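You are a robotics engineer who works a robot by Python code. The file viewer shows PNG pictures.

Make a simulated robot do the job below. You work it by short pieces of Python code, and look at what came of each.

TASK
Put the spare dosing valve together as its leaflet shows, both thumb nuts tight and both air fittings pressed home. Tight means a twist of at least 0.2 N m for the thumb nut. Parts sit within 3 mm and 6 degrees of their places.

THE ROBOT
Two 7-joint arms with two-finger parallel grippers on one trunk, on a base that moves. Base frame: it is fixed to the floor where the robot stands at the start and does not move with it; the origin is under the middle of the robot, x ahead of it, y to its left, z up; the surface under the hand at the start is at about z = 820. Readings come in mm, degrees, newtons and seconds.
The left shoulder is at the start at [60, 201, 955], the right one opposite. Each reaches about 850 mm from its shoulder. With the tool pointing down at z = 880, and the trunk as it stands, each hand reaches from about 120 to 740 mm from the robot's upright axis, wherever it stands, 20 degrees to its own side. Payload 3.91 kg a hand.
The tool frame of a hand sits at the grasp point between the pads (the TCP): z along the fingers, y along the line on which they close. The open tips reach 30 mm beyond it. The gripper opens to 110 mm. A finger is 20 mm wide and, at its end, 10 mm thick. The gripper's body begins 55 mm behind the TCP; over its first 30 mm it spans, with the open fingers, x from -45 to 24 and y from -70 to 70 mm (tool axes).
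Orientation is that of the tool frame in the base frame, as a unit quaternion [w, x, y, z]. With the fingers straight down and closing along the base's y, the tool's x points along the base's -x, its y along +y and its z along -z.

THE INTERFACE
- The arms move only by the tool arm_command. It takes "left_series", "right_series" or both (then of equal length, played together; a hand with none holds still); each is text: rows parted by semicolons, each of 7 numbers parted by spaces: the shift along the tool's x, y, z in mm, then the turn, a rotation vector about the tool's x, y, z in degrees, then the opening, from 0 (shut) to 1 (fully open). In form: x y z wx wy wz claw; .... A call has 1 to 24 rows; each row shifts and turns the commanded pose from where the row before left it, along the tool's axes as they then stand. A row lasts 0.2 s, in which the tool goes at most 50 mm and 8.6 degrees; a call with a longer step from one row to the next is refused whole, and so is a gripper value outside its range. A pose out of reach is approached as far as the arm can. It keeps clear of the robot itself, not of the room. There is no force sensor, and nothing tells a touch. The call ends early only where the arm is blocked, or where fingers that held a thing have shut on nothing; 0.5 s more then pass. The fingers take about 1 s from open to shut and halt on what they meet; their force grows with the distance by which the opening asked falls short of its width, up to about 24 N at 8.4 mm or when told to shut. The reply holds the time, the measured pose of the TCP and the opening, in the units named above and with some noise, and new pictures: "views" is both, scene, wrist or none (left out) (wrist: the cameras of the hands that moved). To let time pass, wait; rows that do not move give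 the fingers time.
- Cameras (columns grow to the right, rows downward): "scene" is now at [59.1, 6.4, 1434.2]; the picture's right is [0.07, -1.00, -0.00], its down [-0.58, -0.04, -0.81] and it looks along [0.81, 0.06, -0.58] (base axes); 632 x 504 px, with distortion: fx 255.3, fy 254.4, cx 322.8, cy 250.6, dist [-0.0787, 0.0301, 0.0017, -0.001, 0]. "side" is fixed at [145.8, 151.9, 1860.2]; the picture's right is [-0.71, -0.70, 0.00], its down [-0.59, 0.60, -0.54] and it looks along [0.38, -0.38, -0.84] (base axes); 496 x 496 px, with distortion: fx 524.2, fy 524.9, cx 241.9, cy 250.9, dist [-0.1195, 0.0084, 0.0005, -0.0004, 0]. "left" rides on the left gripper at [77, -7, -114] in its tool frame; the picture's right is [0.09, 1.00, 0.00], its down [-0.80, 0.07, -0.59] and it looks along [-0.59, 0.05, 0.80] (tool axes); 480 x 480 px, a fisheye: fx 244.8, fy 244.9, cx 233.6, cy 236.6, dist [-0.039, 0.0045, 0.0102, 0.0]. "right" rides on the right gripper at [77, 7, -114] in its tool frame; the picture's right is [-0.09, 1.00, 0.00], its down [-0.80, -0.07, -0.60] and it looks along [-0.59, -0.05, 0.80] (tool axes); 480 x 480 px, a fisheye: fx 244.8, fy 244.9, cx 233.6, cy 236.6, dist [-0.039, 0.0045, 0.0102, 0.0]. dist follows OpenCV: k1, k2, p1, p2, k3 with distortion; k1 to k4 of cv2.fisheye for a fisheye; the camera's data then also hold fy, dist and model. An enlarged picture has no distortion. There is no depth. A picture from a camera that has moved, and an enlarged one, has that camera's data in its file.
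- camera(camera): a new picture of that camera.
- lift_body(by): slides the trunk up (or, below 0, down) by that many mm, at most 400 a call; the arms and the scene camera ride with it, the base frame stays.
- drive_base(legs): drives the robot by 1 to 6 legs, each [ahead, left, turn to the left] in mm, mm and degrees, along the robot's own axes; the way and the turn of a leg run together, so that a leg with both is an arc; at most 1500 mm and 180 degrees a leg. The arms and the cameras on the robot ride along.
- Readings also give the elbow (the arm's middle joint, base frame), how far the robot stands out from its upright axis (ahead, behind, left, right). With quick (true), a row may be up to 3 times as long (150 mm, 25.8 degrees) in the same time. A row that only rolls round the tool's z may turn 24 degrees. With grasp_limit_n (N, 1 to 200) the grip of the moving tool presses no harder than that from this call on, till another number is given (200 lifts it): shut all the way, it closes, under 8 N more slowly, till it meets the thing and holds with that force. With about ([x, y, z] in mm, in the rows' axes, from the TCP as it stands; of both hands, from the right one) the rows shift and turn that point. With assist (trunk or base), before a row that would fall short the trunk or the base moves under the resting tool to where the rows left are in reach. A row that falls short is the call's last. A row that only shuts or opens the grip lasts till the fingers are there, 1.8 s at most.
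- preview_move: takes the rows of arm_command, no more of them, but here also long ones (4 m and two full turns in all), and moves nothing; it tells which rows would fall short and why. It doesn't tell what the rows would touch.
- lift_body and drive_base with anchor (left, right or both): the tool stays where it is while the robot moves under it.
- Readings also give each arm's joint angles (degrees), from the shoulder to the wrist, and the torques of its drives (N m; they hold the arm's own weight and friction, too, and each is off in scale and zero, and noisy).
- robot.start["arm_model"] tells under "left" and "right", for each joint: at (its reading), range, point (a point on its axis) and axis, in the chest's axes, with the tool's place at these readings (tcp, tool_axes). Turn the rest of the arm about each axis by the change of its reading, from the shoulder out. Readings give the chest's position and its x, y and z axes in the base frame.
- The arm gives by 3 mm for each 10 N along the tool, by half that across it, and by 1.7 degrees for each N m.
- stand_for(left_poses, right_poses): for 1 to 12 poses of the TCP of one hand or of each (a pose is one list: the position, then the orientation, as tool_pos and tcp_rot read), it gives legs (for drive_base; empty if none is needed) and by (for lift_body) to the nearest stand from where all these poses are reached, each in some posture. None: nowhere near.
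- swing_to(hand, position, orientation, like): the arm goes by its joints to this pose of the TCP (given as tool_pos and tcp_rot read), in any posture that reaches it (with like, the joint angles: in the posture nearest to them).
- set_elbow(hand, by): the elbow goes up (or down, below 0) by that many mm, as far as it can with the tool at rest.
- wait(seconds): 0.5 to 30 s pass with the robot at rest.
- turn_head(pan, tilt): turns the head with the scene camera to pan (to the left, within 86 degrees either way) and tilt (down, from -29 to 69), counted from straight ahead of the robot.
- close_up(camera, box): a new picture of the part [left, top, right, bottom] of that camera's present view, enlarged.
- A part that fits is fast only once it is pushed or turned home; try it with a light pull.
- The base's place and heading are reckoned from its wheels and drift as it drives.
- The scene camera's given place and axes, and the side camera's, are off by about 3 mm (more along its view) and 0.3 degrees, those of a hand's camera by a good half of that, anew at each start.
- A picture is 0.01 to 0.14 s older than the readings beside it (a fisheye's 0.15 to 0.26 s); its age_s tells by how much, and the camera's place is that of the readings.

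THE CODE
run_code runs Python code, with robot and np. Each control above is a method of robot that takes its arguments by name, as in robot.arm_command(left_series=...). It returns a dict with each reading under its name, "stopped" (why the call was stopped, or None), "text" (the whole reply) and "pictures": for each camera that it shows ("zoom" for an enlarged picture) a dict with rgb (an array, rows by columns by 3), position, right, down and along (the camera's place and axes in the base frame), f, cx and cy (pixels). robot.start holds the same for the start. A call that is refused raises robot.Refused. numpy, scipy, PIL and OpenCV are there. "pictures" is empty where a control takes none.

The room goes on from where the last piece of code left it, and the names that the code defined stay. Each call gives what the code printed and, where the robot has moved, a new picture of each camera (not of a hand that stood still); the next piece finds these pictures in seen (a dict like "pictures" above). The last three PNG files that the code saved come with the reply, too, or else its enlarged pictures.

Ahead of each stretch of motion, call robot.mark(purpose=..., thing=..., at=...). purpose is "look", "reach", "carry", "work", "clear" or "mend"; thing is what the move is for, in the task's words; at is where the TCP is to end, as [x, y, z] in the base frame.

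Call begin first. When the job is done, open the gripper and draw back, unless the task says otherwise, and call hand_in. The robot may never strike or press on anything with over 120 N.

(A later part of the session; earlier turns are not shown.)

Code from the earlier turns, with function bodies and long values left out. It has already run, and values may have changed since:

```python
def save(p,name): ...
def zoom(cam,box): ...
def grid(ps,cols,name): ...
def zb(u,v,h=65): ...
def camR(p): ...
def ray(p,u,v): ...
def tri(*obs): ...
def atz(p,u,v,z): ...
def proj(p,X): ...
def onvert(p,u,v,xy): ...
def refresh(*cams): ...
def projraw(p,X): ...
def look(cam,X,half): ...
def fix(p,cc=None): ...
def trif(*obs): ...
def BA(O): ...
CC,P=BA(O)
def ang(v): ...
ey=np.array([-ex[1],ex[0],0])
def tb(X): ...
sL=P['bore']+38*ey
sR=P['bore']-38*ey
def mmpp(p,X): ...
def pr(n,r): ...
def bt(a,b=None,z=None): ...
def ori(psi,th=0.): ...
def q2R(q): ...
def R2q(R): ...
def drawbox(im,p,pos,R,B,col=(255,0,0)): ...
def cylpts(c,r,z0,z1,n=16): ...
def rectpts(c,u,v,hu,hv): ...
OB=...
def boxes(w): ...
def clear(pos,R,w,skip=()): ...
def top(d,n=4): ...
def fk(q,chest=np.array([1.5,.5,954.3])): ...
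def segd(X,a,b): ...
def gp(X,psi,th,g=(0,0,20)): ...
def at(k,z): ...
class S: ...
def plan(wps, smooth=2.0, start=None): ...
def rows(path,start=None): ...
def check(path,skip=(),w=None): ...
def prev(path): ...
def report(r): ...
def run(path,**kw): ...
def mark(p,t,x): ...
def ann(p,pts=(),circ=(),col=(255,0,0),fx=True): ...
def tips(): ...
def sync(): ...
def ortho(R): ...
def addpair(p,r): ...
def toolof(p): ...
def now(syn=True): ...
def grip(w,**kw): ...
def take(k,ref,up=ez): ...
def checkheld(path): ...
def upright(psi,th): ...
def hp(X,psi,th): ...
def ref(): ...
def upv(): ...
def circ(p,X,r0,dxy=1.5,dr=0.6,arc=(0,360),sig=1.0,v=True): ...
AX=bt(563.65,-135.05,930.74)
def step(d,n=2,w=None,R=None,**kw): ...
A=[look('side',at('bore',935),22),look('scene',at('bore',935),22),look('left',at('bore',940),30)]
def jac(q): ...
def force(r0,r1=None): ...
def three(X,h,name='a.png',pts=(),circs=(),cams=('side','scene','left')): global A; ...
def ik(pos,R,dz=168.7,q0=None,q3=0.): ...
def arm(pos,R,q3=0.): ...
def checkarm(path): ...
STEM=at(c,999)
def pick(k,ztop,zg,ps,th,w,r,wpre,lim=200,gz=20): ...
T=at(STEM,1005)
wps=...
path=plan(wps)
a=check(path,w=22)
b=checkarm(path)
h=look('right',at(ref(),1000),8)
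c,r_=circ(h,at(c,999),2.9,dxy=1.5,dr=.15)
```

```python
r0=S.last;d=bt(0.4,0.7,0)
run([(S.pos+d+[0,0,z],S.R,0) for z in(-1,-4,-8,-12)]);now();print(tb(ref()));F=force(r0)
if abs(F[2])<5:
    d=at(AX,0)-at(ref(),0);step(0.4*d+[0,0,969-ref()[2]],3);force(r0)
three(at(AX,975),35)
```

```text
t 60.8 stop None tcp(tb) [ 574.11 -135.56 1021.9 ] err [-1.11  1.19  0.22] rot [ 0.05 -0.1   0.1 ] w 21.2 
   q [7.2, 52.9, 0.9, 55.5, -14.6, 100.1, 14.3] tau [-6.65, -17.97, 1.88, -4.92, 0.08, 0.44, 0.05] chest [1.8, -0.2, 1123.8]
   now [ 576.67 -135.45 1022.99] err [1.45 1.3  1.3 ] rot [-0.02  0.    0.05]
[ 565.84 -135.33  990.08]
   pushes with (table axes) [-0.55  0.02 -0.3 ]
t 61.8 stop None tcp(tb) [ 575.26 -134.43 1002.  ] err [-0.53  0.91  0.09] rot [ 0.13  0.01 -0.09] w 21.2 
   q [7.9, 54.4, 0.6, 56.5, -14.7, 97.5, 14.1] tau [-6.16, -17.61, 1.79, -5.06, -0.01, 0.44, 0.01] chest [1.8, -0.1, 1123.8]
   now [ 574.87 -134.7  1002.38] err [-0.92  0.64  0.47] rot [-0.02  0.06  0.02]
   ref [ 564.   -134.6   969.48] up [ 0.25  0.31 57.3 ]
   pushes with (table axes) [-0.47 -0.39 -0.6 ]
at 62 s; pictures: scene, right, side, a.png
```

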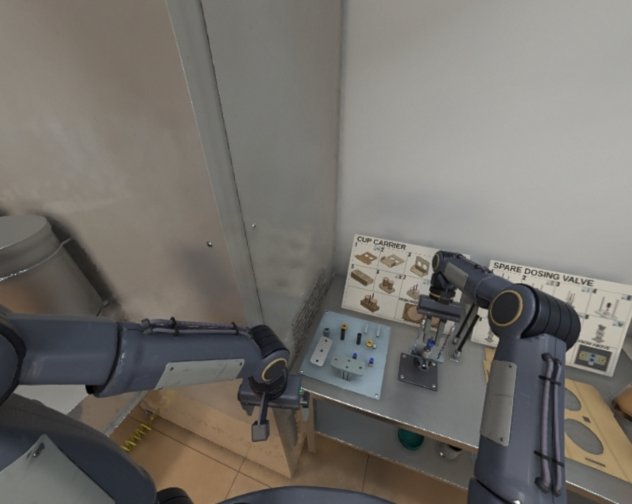

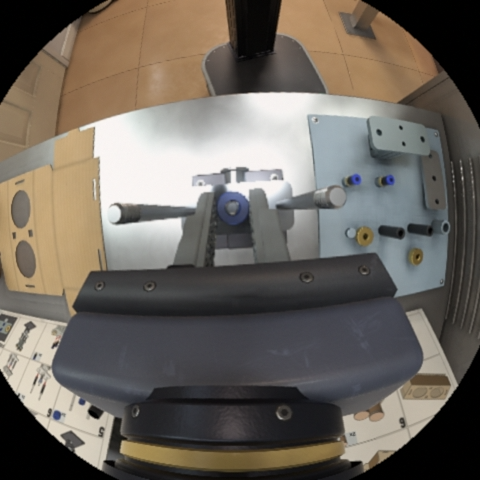

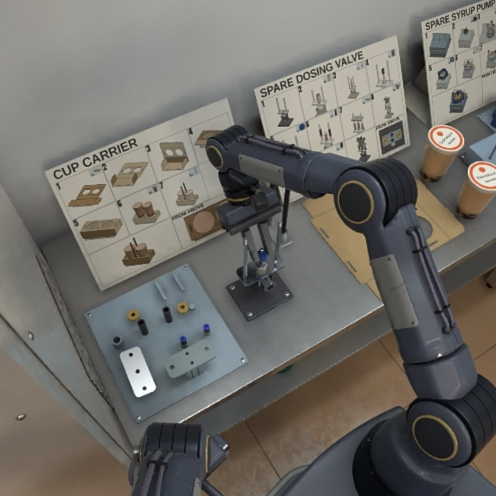

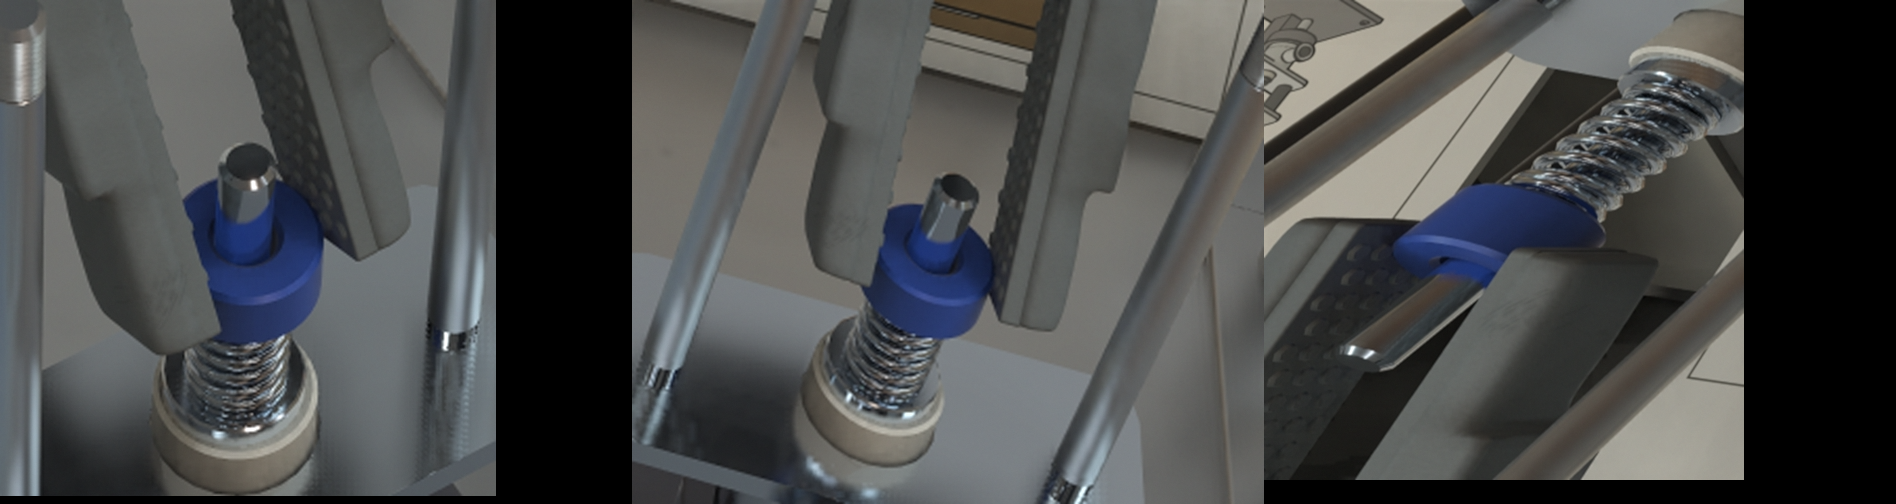

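```python
mark('clear','blue collar of the dosing valve',S.pos+bt(40,0,10))
grip(30);now()
OB['stemIn']=np.r_[OB['stemIn'],cylpts(AX,11,968,980.5)]
hl=look('right',at(sL,1064.5),8);hr=look('right',at(sR,1064.5),8);refresh()
ST=[hl,hr,look('side',at(sL,1064.5),8),look('side',at(sR,1064.5),8),look('scene',at(sL,1064.5),8),look('scene',at(sR,1064.5),8)]
grid([ann(p,circ=[(at(sL,1064.5),2.9),(at(sR,1064.5),2.9)]) for p in ST],3,'a.png')
for k in('spB','spA'):
  for ps in(120,135,150,165,180):
    pos,R=gp(at(k,866),ps,29);print(k,ps,top(clear(pos,R,28,[k]),3),arm(pos,R))
for k,X,pss in(('studL',sL,(165,180,200,220)),('studR',sR,(135,150,165,180))):
  for ps in pss:
    pos,R=gp(at(X,971),ps,29);print(k,ps,top(clear(pos,R,24),4),arm(*gp(at(X,1116),ps,29)))
```

```text
t 62.8 stop None tcp(tb) [ 575.87 -136.76 1001.  ] err [ 1.   -2.06 -1.38] rot [ 0.07 -0.06  0.03] w 29.7 
   q [7.9, 54.5, 0.6, 56.4, -14.7, 97.5, 14.0] tau [-6.89, -18.65, 2.1, -4.71, 0.18, 0.42, 0.08] chest [1.8, -0.2, 1123.8]
   now [ 574.34 -135.21 1000.36] err [-0.53 -0.51 -2.02] rot [ 0.14  0.05 -0.05]
spB 120 [('nutB', 20.6), ('tray', 25.8), ('spA', 28.9)] (array([ 1., 69., -0., 56.,  9., 62., 70.]), np.float64(0.0), 64)
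spB 135 [('nutB', 16.7), ('spA', 24.1), ('tray', 25.8)] (array([-0., 75.,  0., 45.,  6., 74., 60.]), np.float64(0.0), 70)
spB 150 [('nutB', 12.8), ('spA', 22.4), ('tray', 25.8)] (array([-2., 81.,  0., 33.,  2., 86., 50.]), np.float64(0.0), 74)
spB 165 [('nutB', 11.2), ('spA', 22.4), ('tray', 25.8)] (array([-4., 89.,  0., 18., -3., 99., 38.]), np.float64(0.0), 80)
spB 180 [('nutB', 11.1), ('spA', 22.0), ('tray', 25.8)] (array([ -6.,  97.,   0.,   2.,  -8., 110.,  24.]), np.float64(4.3), 95)
spA 120 [('nutA', 12.8), ('spB', 22.0), ('tray', 25.8)] (array([-4., 75.,  0., 49., 10., 64., 76.]), np.float64(0.0), 93)
spA 135 [('nutA', 15.9), ('spB', 17.3), ('cup', 23.4)] (array([-5., 81.,  0., 35.,  7., 78., 65.]), np.float64(0.0), 96)
spA 150 [('spB', 16.7), ('nutA', 20.2), ('cup', 21.8)] (array([-6., 91.,  0., 16.,  3., 94., 54.]), np.float64(0.0), 100)
spA 165 [('spB', 20.0), ('cup', 22.9), ('nutA', 25.0)] (array([ -8.,  97.,   0.,   2.,  -1., 104.,  42.]), np.float64(10.4), 114)
spA 180 [('spB', 22.0), ('plate', 22.0), ('cup', 23.3)] (array([-10.,  98.,   0.,   2.,  -6., 106.,  29.]), np.float64(21.8), 130)
studL 165 [('stemIn', 0.0), ('studL', 8.0), ('studR', 12.4), ('bushIn', 16.9)] (array([  2.,  46.,  -0.,  48.,  -5., 110.,  31.]), np.float64(0.0), 257)
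studL 180 [('stemIn', 1.4), ('studL', 8.0), ('bushIn', 17.1), ('studR', 20.5)] (array([ -1.,  49.,  -0.,  45., -11., 114.,  18.]), np.float64(0.0), 256)
studL 200 [('stemIn', 1.8), ('studL', 8.0), ('bushIn', 19.1), ('flange', 26.7)] (array([ -5.,  50.,  -2.,  45., -18., 115.,  -0.]), np.float64(0.0), 255)
studL 220 [('stemIn', 2.9), ('studL', 8.0), ('bushIn', 22.8), ('flange', 26.7)] (array([ -8.,  49.,  -0.,  50., -28., 112., -16.]), np.float64(0.0), 258)
studR 135 [('stemIn', 4.1), ('studR', 8.0), ('bushIn', 23.8), ('flange', 26.7)] (array([ 14.,  36.,  -0.,  58.,   2., 101.,  48.]), np.float64(0.0), 267)
studR 150 [('stemIn', 1.9), ('studR', 8.0), ('bushIn', 21.1), ('flange', 26.7)] (array([ 12.,  40.,  -0.,  53.,  -3., 107.,  36.]), np.float64(0.0), 263)
studR 165 [('stemIn', 1.9), ('studR', 8.0), ('bushIn', 18.5), ('flange', 26.7)] (array([  9.,  43.,  -0.,  49.,  -9., 111.,  23.]), np.float64(0.0), 259)
studR 180 [('stemIn', 1.5), ('studR', 8.0), ('bushIn', 17.0), ('studL', 20.4)] (array([  6.,  45.,  -0.,  48., -15., 114.,  10.]), np.float64(0.0), 256)
at 63 s; pictures: scene, right, side, a.png
```

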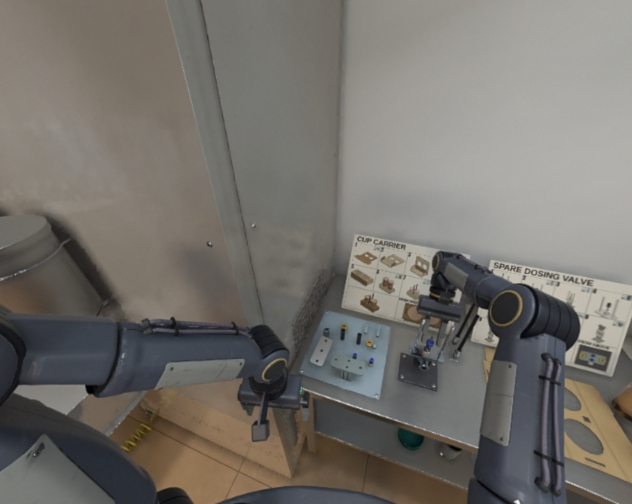

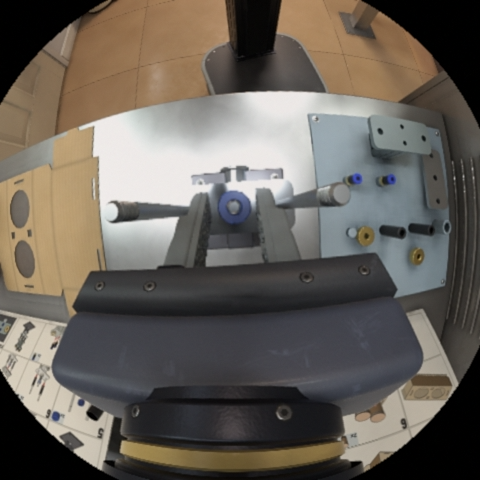

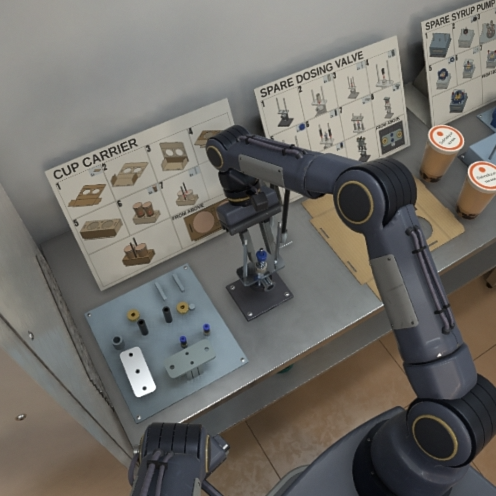

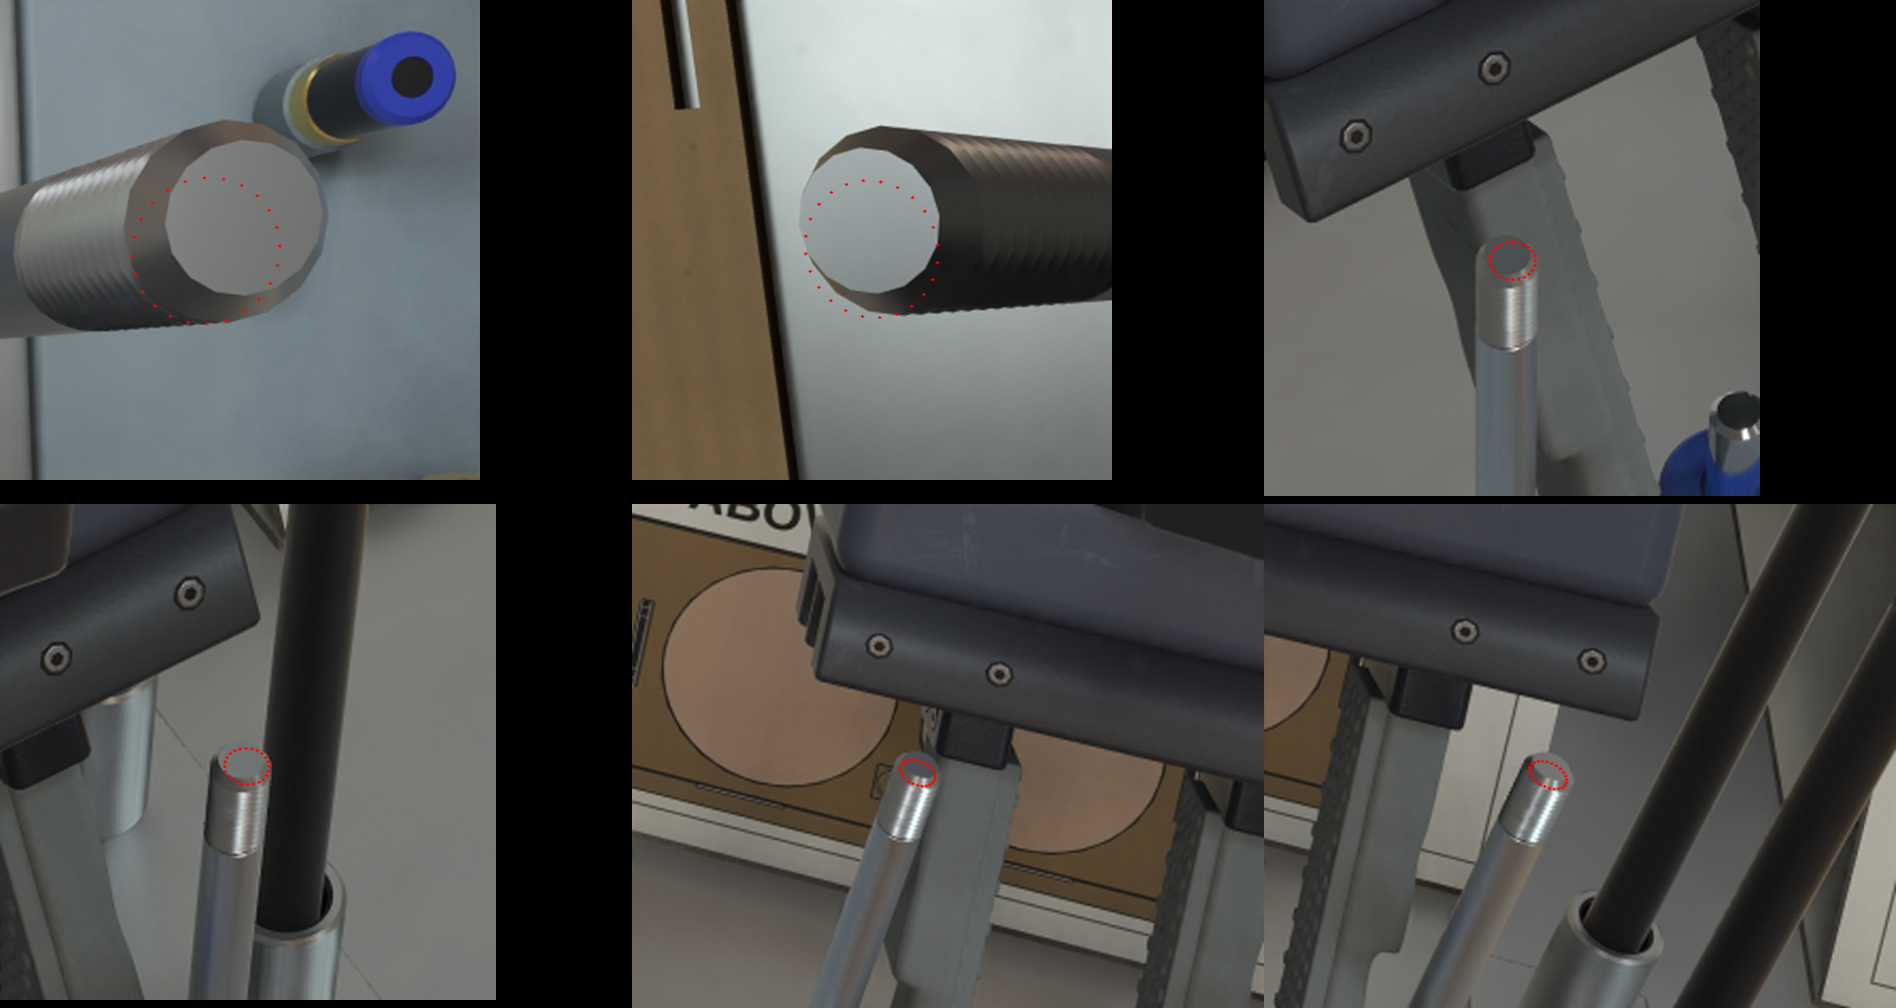

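```python
ZS=1065.8
sL=at(AX+38*ey,ZS);sR=at(AX-38*ey,ZS)
OB['studL']=cylpts(sL,4,931,1066);OB['studR']=cylpts(sR,4,931,1066)
gS,RS=gp(at('spB',868),140,29,(0,.3,20))
path=plan([(S.pos+bt(25,0,8),S.R,30,16),(*gp(bt(606,-125,998),180,30),29,28),(*gp(bt(608,-45,995),170,30),28,36),(gS+bt(0,-8,70),RS,28,34),(gS+[0,0,27],RS,28,16)])
a=check(path);b=checkarm(path)
if a>3 and b>65:
    mark('reach','first spacer of the dosing valve',gS);run(path);now()
    three(at('spB',875),40,pts=[P['spB']],circs=[(P['spB'],8)],cams=('right','side','scene'))
```

```text
13 rows; clear [('stemIn', 3.8), ('studR', 4.8), ('studL', 5.2), ('spB', 8.3), ('spA', 27.8)]
   arm: forearm-stud 91 ikerr 0.0 q4min 35.0 q6max 107.0 q7 13.0 58.0
t 65.9 stop None tcp(tb) [611.98  65.37 911.8 ] err [ 1.16  0.29 -0.69] rot [-0.13 -0.28  0.13] w 29.7 
   q [-0.2, 73.2, 3.9, 43.0, 0.6, 79.8, 59.0] tau [-6.9, -19.55, 2.41, -5.37, 0.45, 0.33, 0.0] chest [0.9, 1.2, 1124.6]
   now [611.89  66.17 911.99] err [ 1.07  1.09 -0.51] rot [-0.15 -0.28  0.2 ]
at 66 s; pictures: scene, right, side, a.png
```

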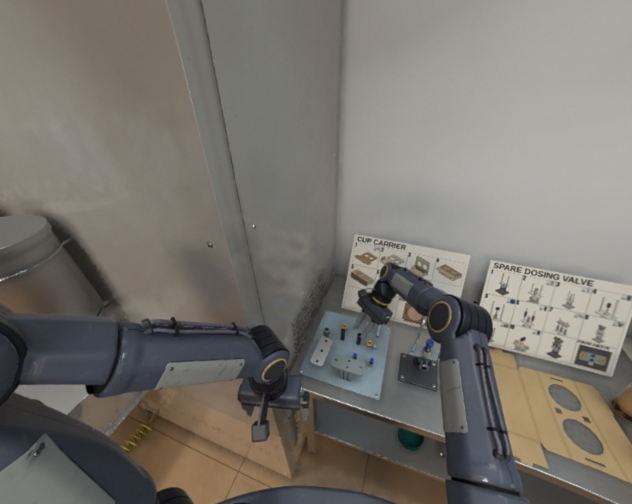

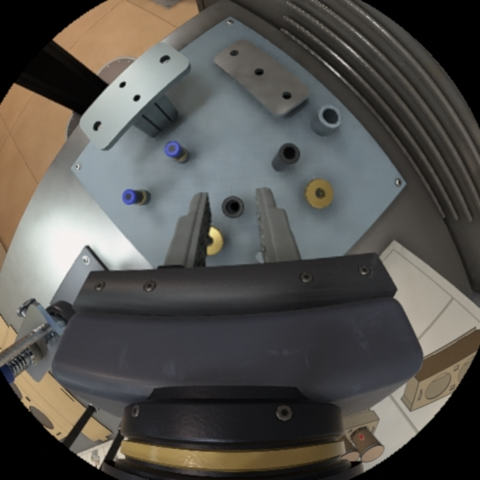

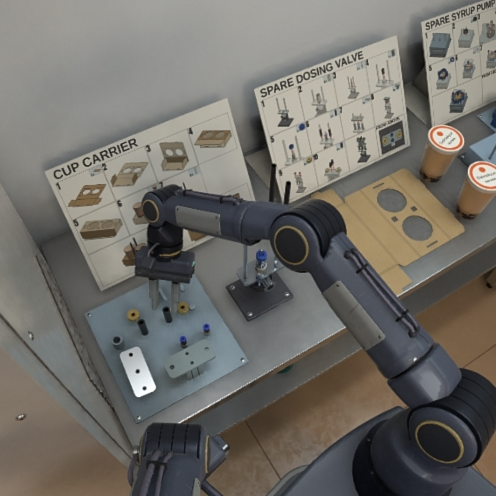

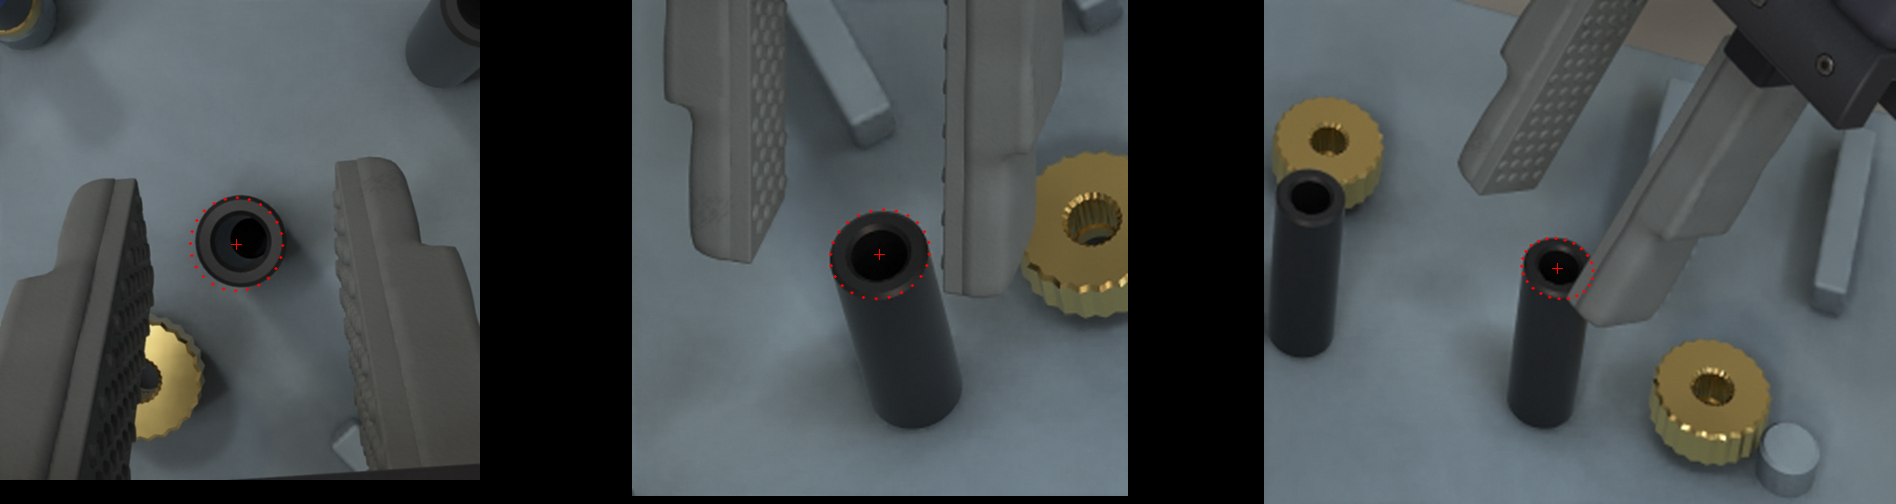

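```python
c=pick('spB',875.5,867.5,140,29,26,7.8,21)
```

```text
circ right [603.79  72.43 875.5 ] d [0.2  0.89] r 7.95 score 5.05
5 rows; clear [('spB', 4.5), ('nutB', 16.7), ('spA', 22.9), ('tray', 27.3), ('post', 36.2)]
t 67.1 stop None tcp(tb) [608.91  64.47 885.2 ] err [-2.11 -1.5   0.21] rot [-0.18 -0.12 -0.21] w 26.9 
   q [0.6, 75.7, 3.7, 43.0, 0.6, 77.4, 58.4] tau [-7.69, -20.82, 2.43, -4.52, 0.47, 0.15, 0.06] chest [1.0, 1.1, 1124.6]
   now [610.78  64.61 885.79] err [-0.24 -1.36  0.8 ] rot [-0.26 -0.07 -0.28]
   circ right [604.75  71.17 875.5 ] d [ 0.96 -1.26] r 7.86 score 5.08
off 0.8385412965816796
t 68.3 stop None tcp(tb) [610.47  66.01 885.8 ] err [-0.85  0.77  0.01] rot [0.16 0.3  0.06] w 14.9 
   q [0.6, 76.0, 3.8, 42.2, 0.8, 78.0, 58.4] tau [-7.47, -20.62, 2.21, -5.08, 0.42, 0.25, 0.06] chest [0.9, 1.2, 1124.6]
   now [610.07  67.31 886.2 ] err [-1.24  2.07  0.41] rot [ 0.31  0.29 -0.04]
   circ right [603.57  73.05 875.5 ] d [-1.18  1.88] r 8.01 score 4.26
at 68 s; pictures: scene, right, side, a.png
```

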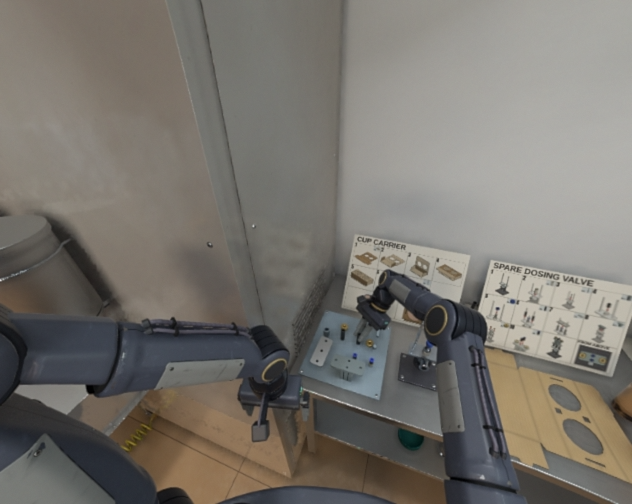

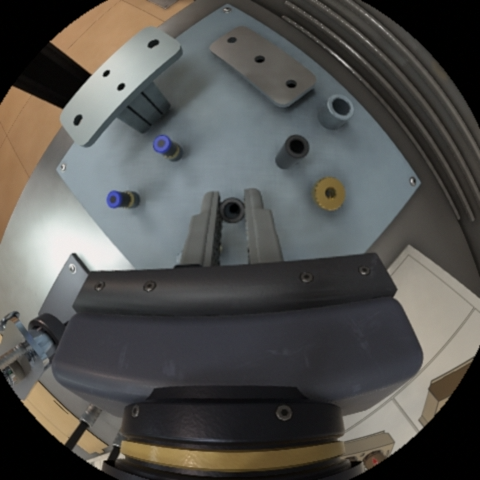

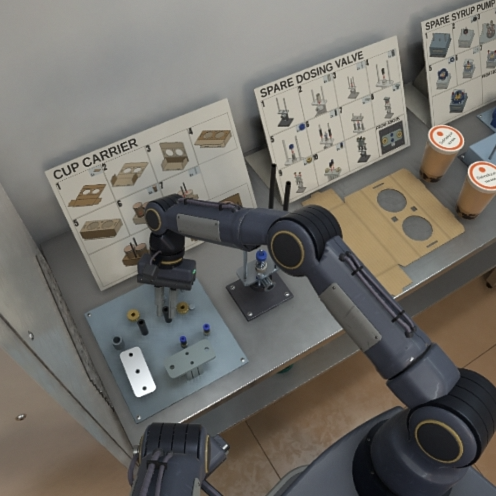

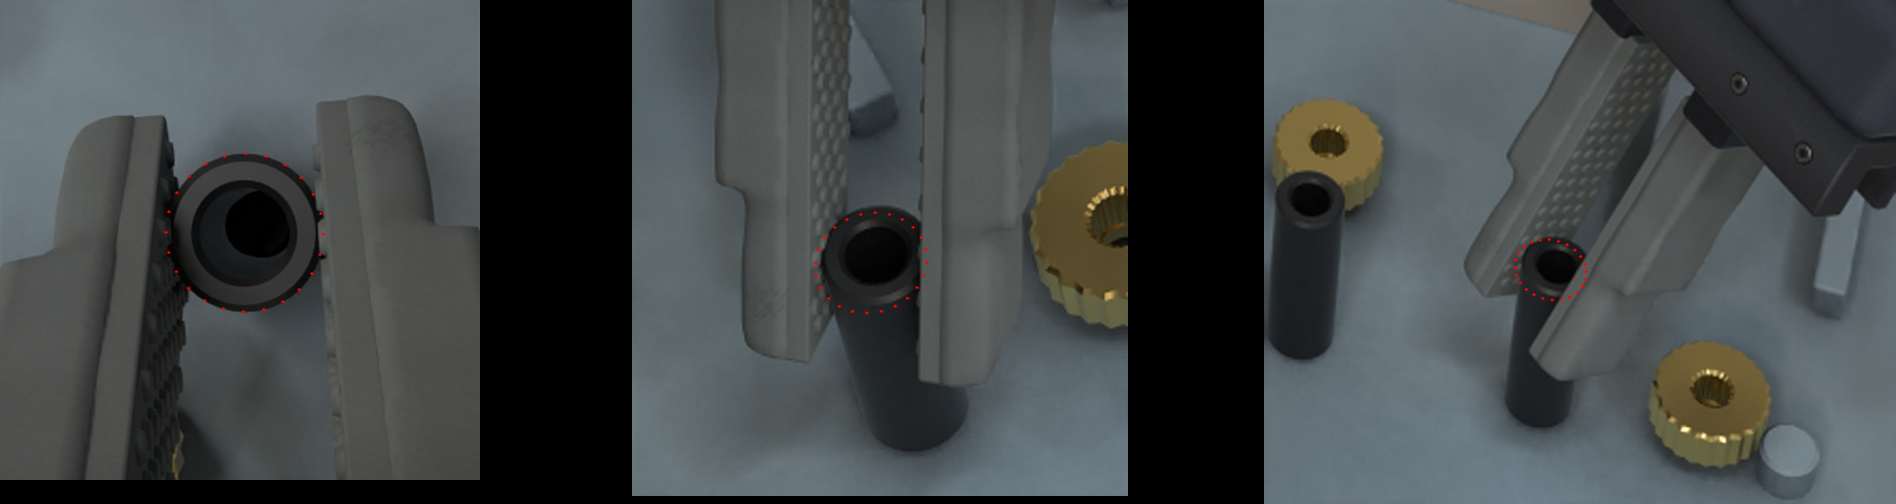

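```python
PL2=[look('right',P['p2'],60),look('right',P['c2'],70),look('right',P['fitB']-[0,0,15],25),look('right',P['fitA']-[0,0,15],25)]
take('spB',at(c,826.4));S.up[1]=0
mark('carry','first spacer of the dosing valve',hp(at(sR,931),132,29)[0])
wps=[(S.pos+[0,0,15],S.R,0,14),(S.pos+[0,0,70],S.R,0,30),(*hp(bt(603,-25,1040),135,29),0,40),(*hp(bt(592,-120,1083),132,29),0,36),(*hp(at(sR,1082),132,29),0,24),(*hp(at(sR,1071.5),132,29),0,7)]
path=plan(wps);a=check(path,w=16);checkheld(path);b=checkarm(path);assert a>5 and b>65
run(path);now();print(tb(ref()),tb(upv())*57.3)
three(at(sR,1072),9,circs=[(ref(),4.5)],cams=('right','side','scene'));grid(PL2,2,'b.png')
```

```text
held ref in tool [-21.6    0.28  56.43] up [ 48.79  -0.19 -87.29]
17 rows; clear [('nutB', 20.3), ('spA', 25.4), ('tray', 29.6), ('studL', 32.0), ('studR', 34.5)]
   held clear [('studR', 6.3), ('nutB', 16.3), ('studL', 19.9), ('post', 41.9)]
   arm: forearm-stud 76 ikerr 0.0 q4min 42.0 q6max 101.0 q7 50.0 61.0
t 72.0 stop None tcp(tb) [ 570.81 -181.99 1130.  ] err [ 1.54 -2.29 -1.29] rot [-0.   -0.25  0.36] w 14.9 
   q [15.0, 35.5, 0.3, 60.1, 2.5, 98.4, 49.9] tau [-5.03, -16.12, 2.07, -5.53, 0.42, 0.22, 0.03] chest [1.6, -0.2, 1124.2]
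   now [ 568.84 -181.43 1131.6 ] err [-0.42 -1.73  0.31] rot [-0.05 -0.16  0.19]
[ 563.37 -174.85 1071.78] [-0.14  0.03 57.3 ]
at 72 s; pictures: scene, right, side, a.png, b.png
```

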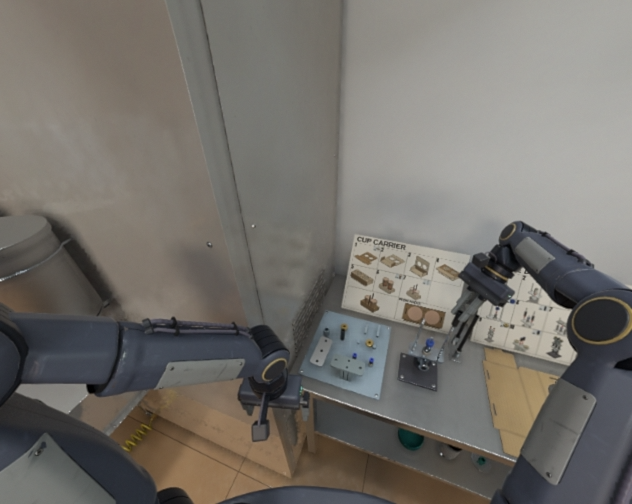

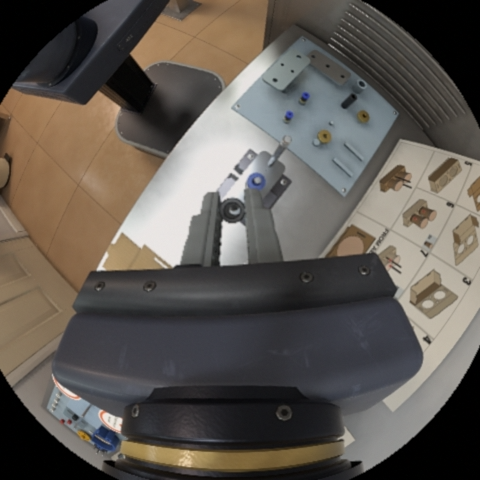

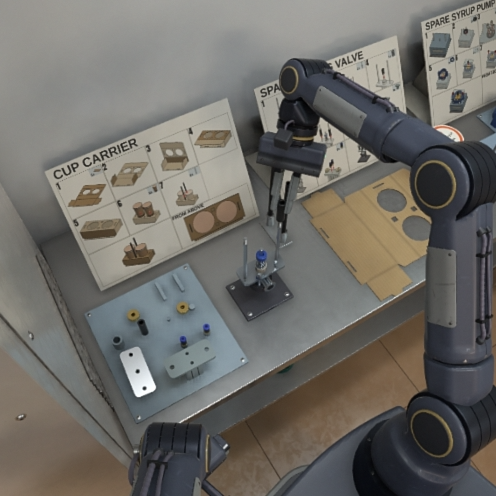

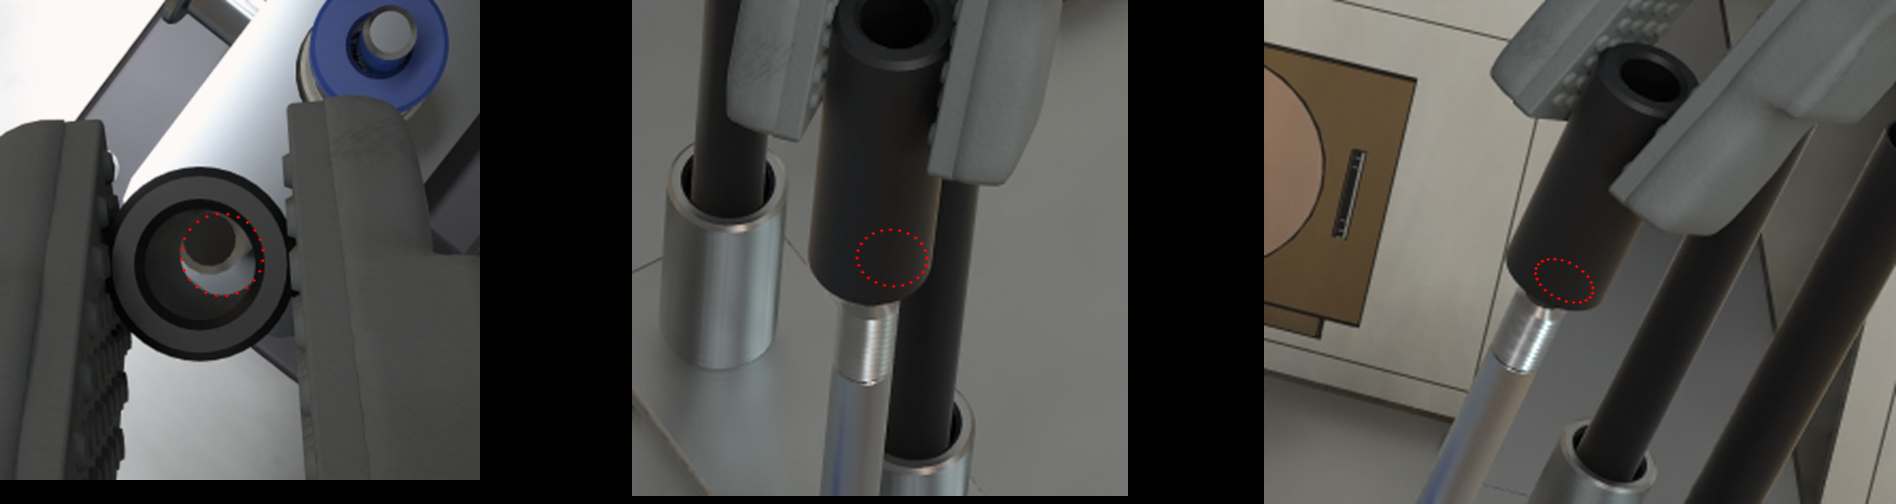

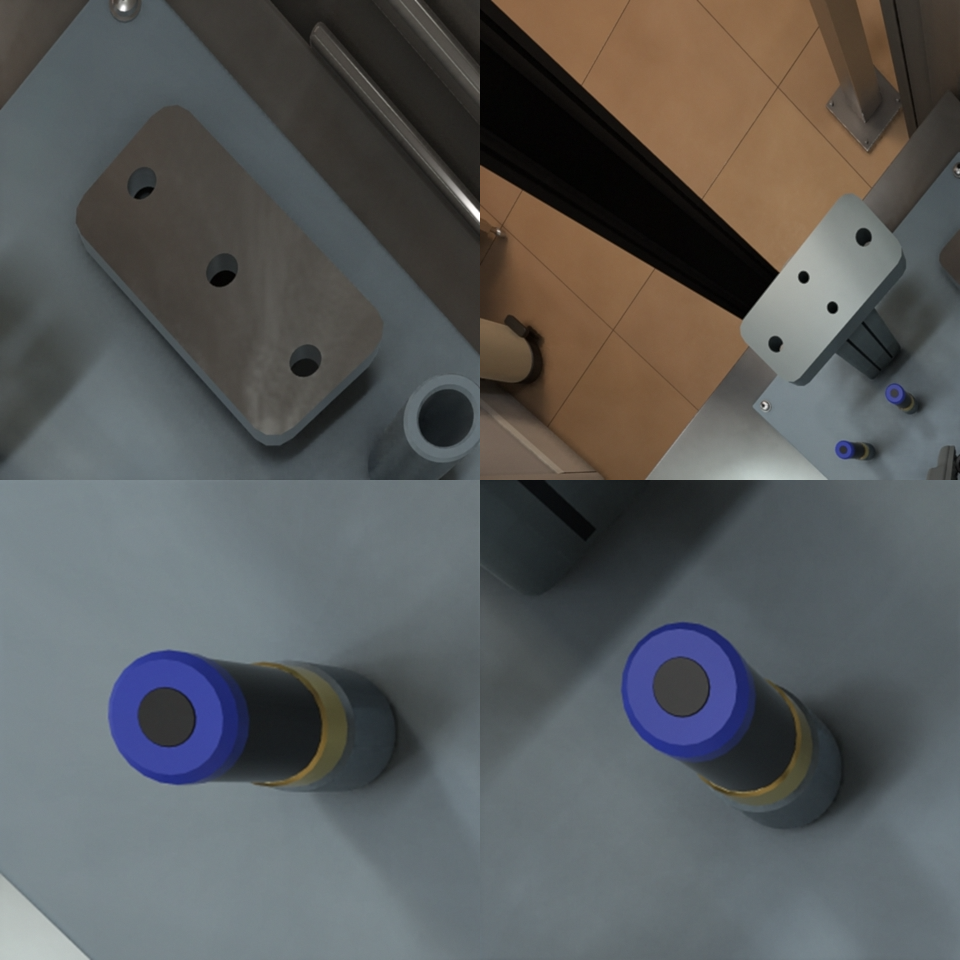

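```python
cb,_=circ(A[0],ref(),4.5,dxy=.5,dr=.15);S.g=S.mR.T@(cb-S.mp)
c,_=circ(A[0],atz(fix(A[0]),209,238,ZS),3,dxy=.6,dr=.15);d=c-ref();print(tb(d))
d[:2]*=0.9;d[2]+=2;step(d)
h=look('right',at(ref(),ZS),8);c,r_=circ(h,at(ref(),ZS),3,dxy=1.5,dr=.1);print(tb(c-ref()))
grid([ann(h,circ=[(c,r_),(ref(),4.5)]),look('side',sR,10)],2,'a.png')
```

```text
circ right [ 563.23 -174.78 1071.78] d [-0.14  0.07] r 4.53 score 3.91
   circ right [ 561.11 -174.57 1065.8 ] d [ 0.12 -0.12] r 2.94 score 3.69
[-2.12  0.21 -5.98]
t 72.7 stop None tcp(tb) [ 569.01 -181.43 1126.6 ] err [ 2.07 -0.18 -1.01] rot [-0.06 -0.06  0.19] w 14.9 
   q [15.1, 35.3, 0.2, 61.0, 2.5, 97.6, 49.7] tau [-5.05, -16.52, 2.17, -5.59, 0.43, 0.22, -0.01] chest [1.6, -0.2, 1124.2]
   now [ 568.38 -180.59 1127.78] err [1.45 0.66 0.17] rot [ 0.08 -0.08  0.12]
   ref [ 562.84 -173.86 1067.97] up [-0.23 -0.05 57.3 ]
   circ right [ 562.51 -173.14 1065.8 ] d [-0.33  0.72] r 2.95 score 4.33
[-0.33  0.72 -2.17]
at 73 s; pictures: scene, right, side, a.png
```

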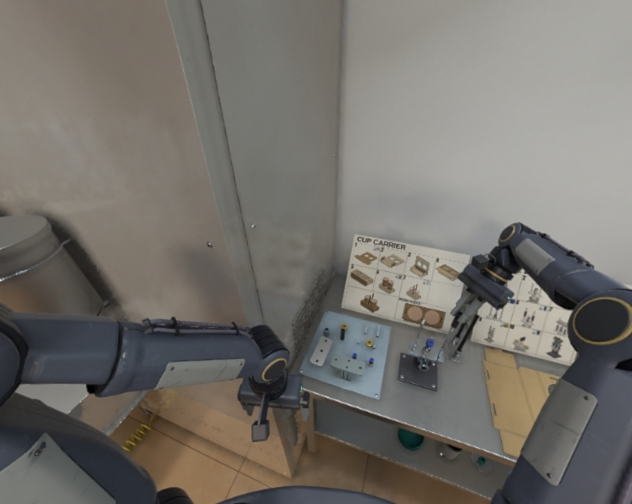

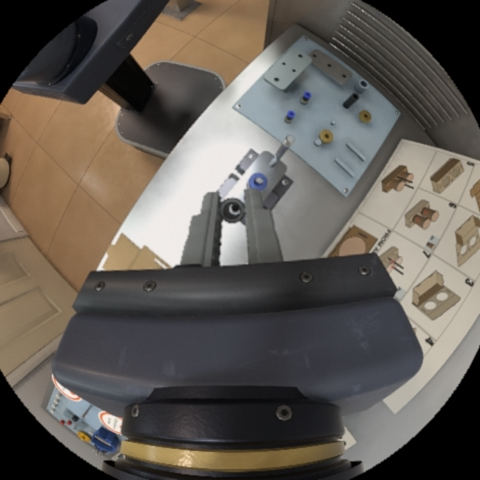

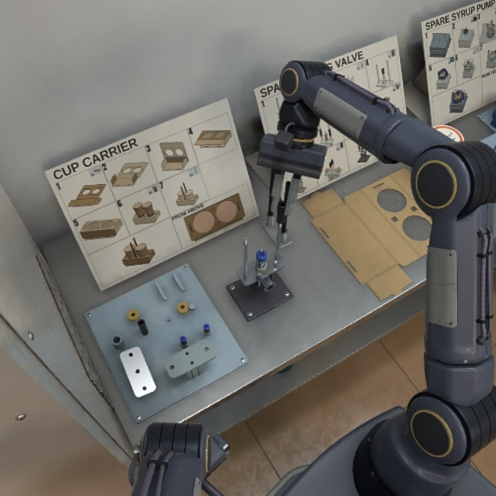

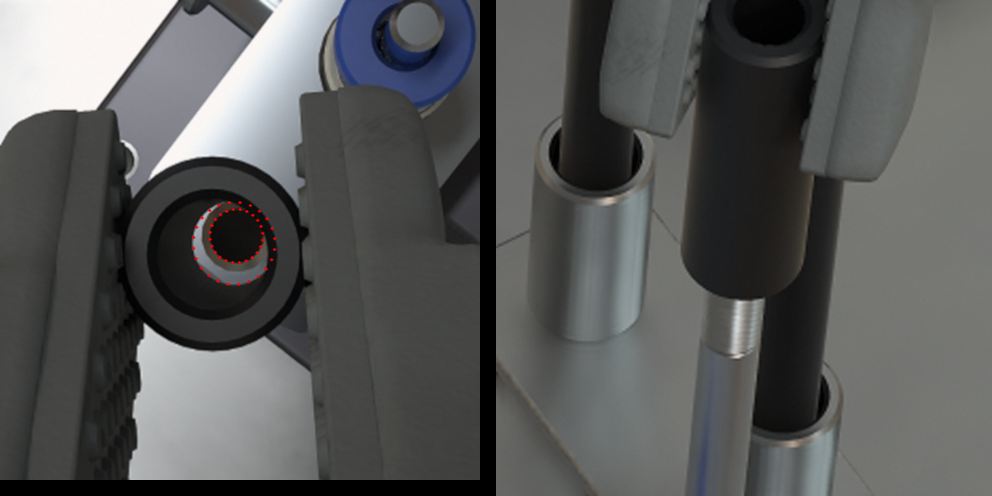

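```python
def slide(c,zend,zs=(-1,-4,-8,-13)):
    r0=S.last;d=0.8*at(c-ref(),0)
    run([(S.pos+d+[0,0,z],S.R,0) for z in zs]);now(False);print(tb(ref()));F=force(r0)
    assert abs(F[2])<5
    dz=zend-ref()[2]
    path=plan([(S.pos+[0,0,dz+12],S.R,0,18),(S.pos+[0,0,dz],S.R,0,8)],1.5);check(path,w=S.last['right_grip_width']+1)
    run(path);now();print(tb(ref()));force(r0)
slide(c,932.5)
three(at(sR,965),45)
```

```text
t 73.8 stop None tcp(tb) [ 568.26 -179.76 1112.5 ] err [ 0.14  0.25 -2.28] rot [-0.06  0.   -0.04] w 14.9 
   q [15.5, 35.8, 0.1, 62.6, 2.4, 95.6, 49.1] tau [-5.17, -16.08, 2.12, -5.48, 0.3, 0.3, -0.02] chest [1.7, -0.2, 1124.2]
   now [ 567.38 -181.26 1113.97] err [-0.74 -1.25 -0.82] rot [0.07 0.08 0.01]
[ 561.76 -174.46 1054.17]
   pushes with (table axes) [-0.49 -0.19 -0.55]
10 rows; clear [('studR', 2.6), ('stemIn', 5.0), ('bushIn', 28.3), ('flange', 31.3), ('straws', 32.0)]
t 76.1 stop None tcp(tb) [ 568.75 -180.46  993.8 ] err [ 0.64 -0.45  0.68] rot [ 0.13 -0.14 -0.16] w 14.9 
   q [20.3, 43.7, 0.8, 70.4, 1.0, 79.9, 44.6] tau [-3.96, -16.05, 1.24, -3.67, -0.24, 0.83, 0.02] chest [1.9, -1.0, 1124.1]
   now [ 567.95 -181.56  993.37] err [-0.17 -1.55  0.25] rot [ 0.1  -0.09 -0.16]
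[ 562.53 -174.72  933.56]
   pushes with (table axes) [-4.13 -1.87 -2.03]
at 76 s; pictures: scene, right, side, a.png
```

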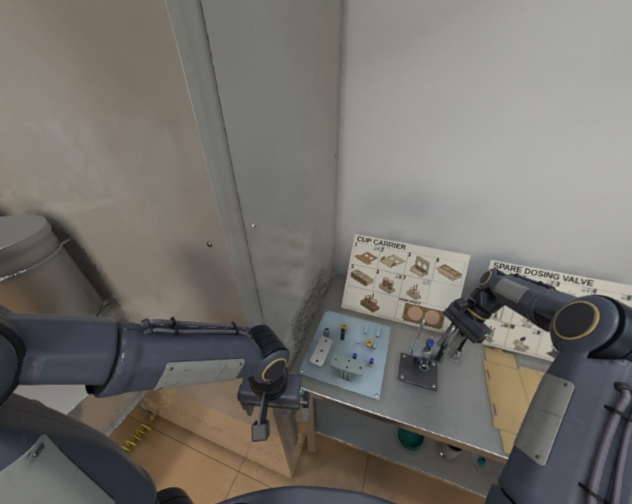

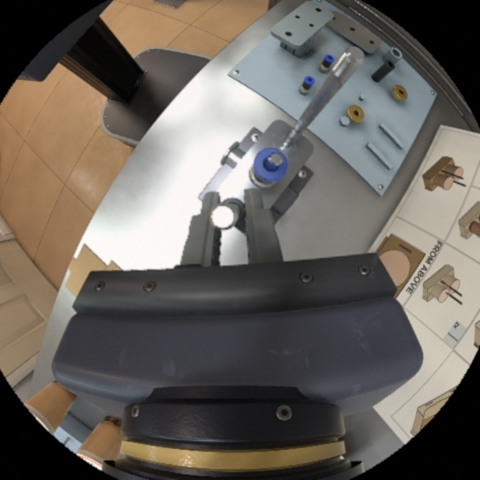

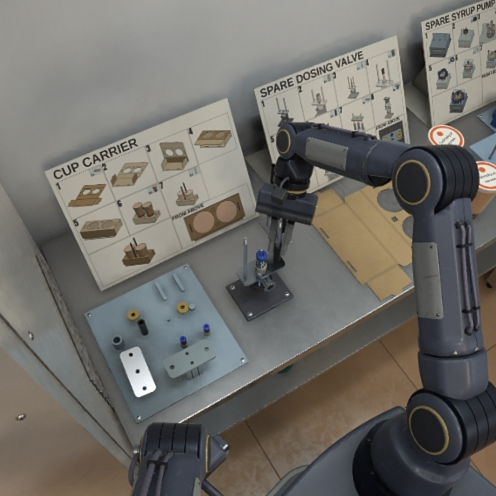

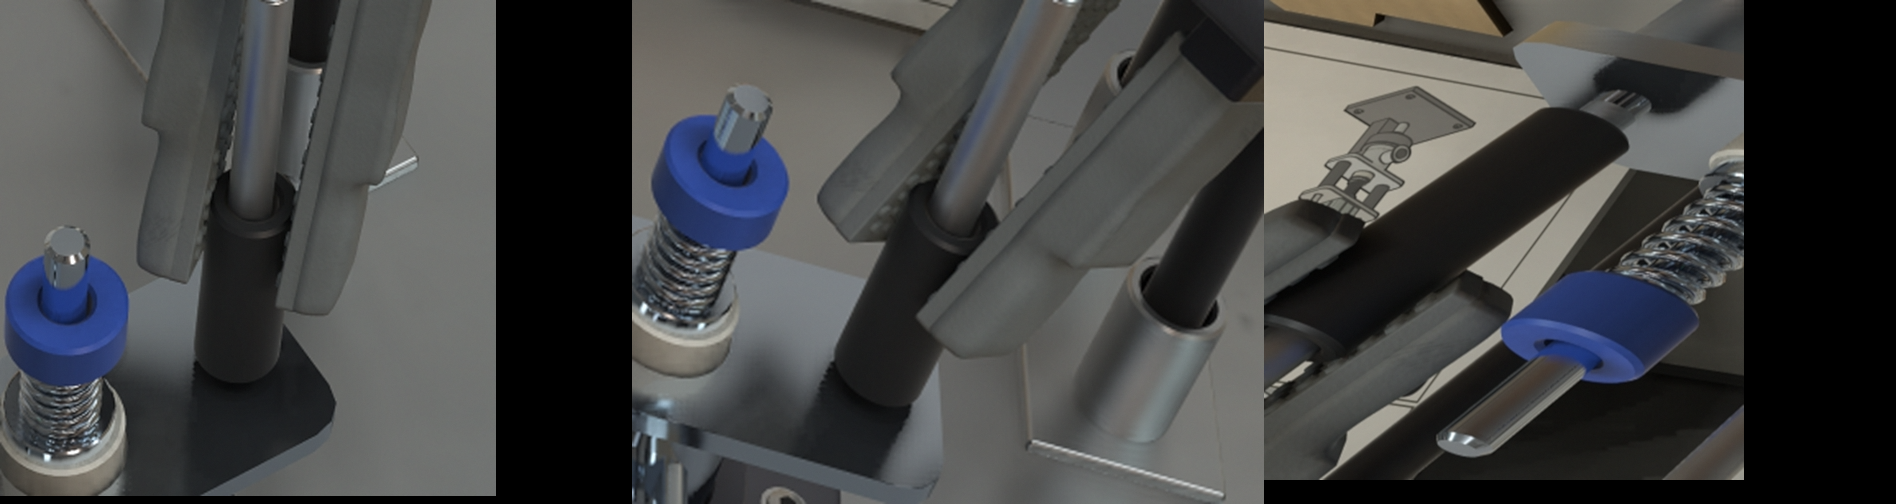

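```python
run([(S.pos+bt(0.5,0.3,-2),S.R,0)])
mark('clear','first spacer of the dosing valve',S.pos-45*S.R[:,2])
grip(23);now()
OB['spR']=cylpts(sR,8,931,980.5)
gS,RS=gp(at('spA',867.5),135,28,(0,.3,20))
path=plan([(S.pos-45*S.R[:,2],S.R,23,18),(*gp(bt(600,-180,1065),135,29),24,30),(*gp(bt(610,-60,1050),135,28),27,40),(gS+bt(0,-12,75),RS,27,38),(gS+[0,0,27],RS,27,16)])
a=check(path);b=checkarm(path)
if a>1 and b>65:
    mark('reach','second spacer of the dosing valve',gS);run(path);now()
    three(at('spA',875),40,pts=[P['spA']],circs=[(P['spA'],8)],cams=('right','side','scene'))
```

```text
t 76.6 stop None tcp(tb) [ 569.25 -181.98  992.  ] err [ 0.81 -0.72  0.63] rot [ 0.03 -0.05 -0.01] w 14.9 
   q [20.4, 43.9, 0.8, 70.5, 1.0, 79.6, 44.5] tau [-3.89, -16.45, 1.32, -3.69, -0.25, 0.73, 0.01] chest [1.9, -1.0, 1124.1]
t 77.6 stop None tcp(tb) [ 568.44 -182.82  991.4 ] err [-0.01 -1.56  0.03] rot [ 0.01 -0.04 -0.1 ] w 23.0 
   q [20.4, 44.0, 0.7, 70.5, 1.0, 79.6, 44.4] tau [-5.82, -16.9, 2.45, -4.95, 0.34, 0.36, 0.05] chest [1.6, -1.3, 1124.1]
   now [ 568.67 -181.92  990.15] err [ 0.22 -0.66 -1.22] rot [ 0.04  0.13 -0.05]
19 rows; clear [('spR', 1.3), ('studR', 4.8), ('stemIn', 6.1), ('spA', 7.9), ('studL', 14.4)]
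   arm: forearm-stud 114 ikerr 0.0 q4min 38.0 q6max 97.0 q7 44.0 67.0
t 81.9 stop None tcp(tb) [609.03 125.88 910.5 ] err [-1.17  3.33 -1.66] rot [0.12 0.29 0.32] w 26.9 
   q [-5.8, 77.6, 2.4, 37.4, 3.7, 78.4, 67.3] tau [-7.56, -21.03, 2.1, -4.96, 0.49, 0.07, 0.03] chest [3.4, -0.3, 1124.7]
   now [608.87 126.05 911.1 ] err [-1.33  3.49 -1.06] rot [0.11 0.26 0.26]
at 82 s; pictures: scene, right, side, a.png
```

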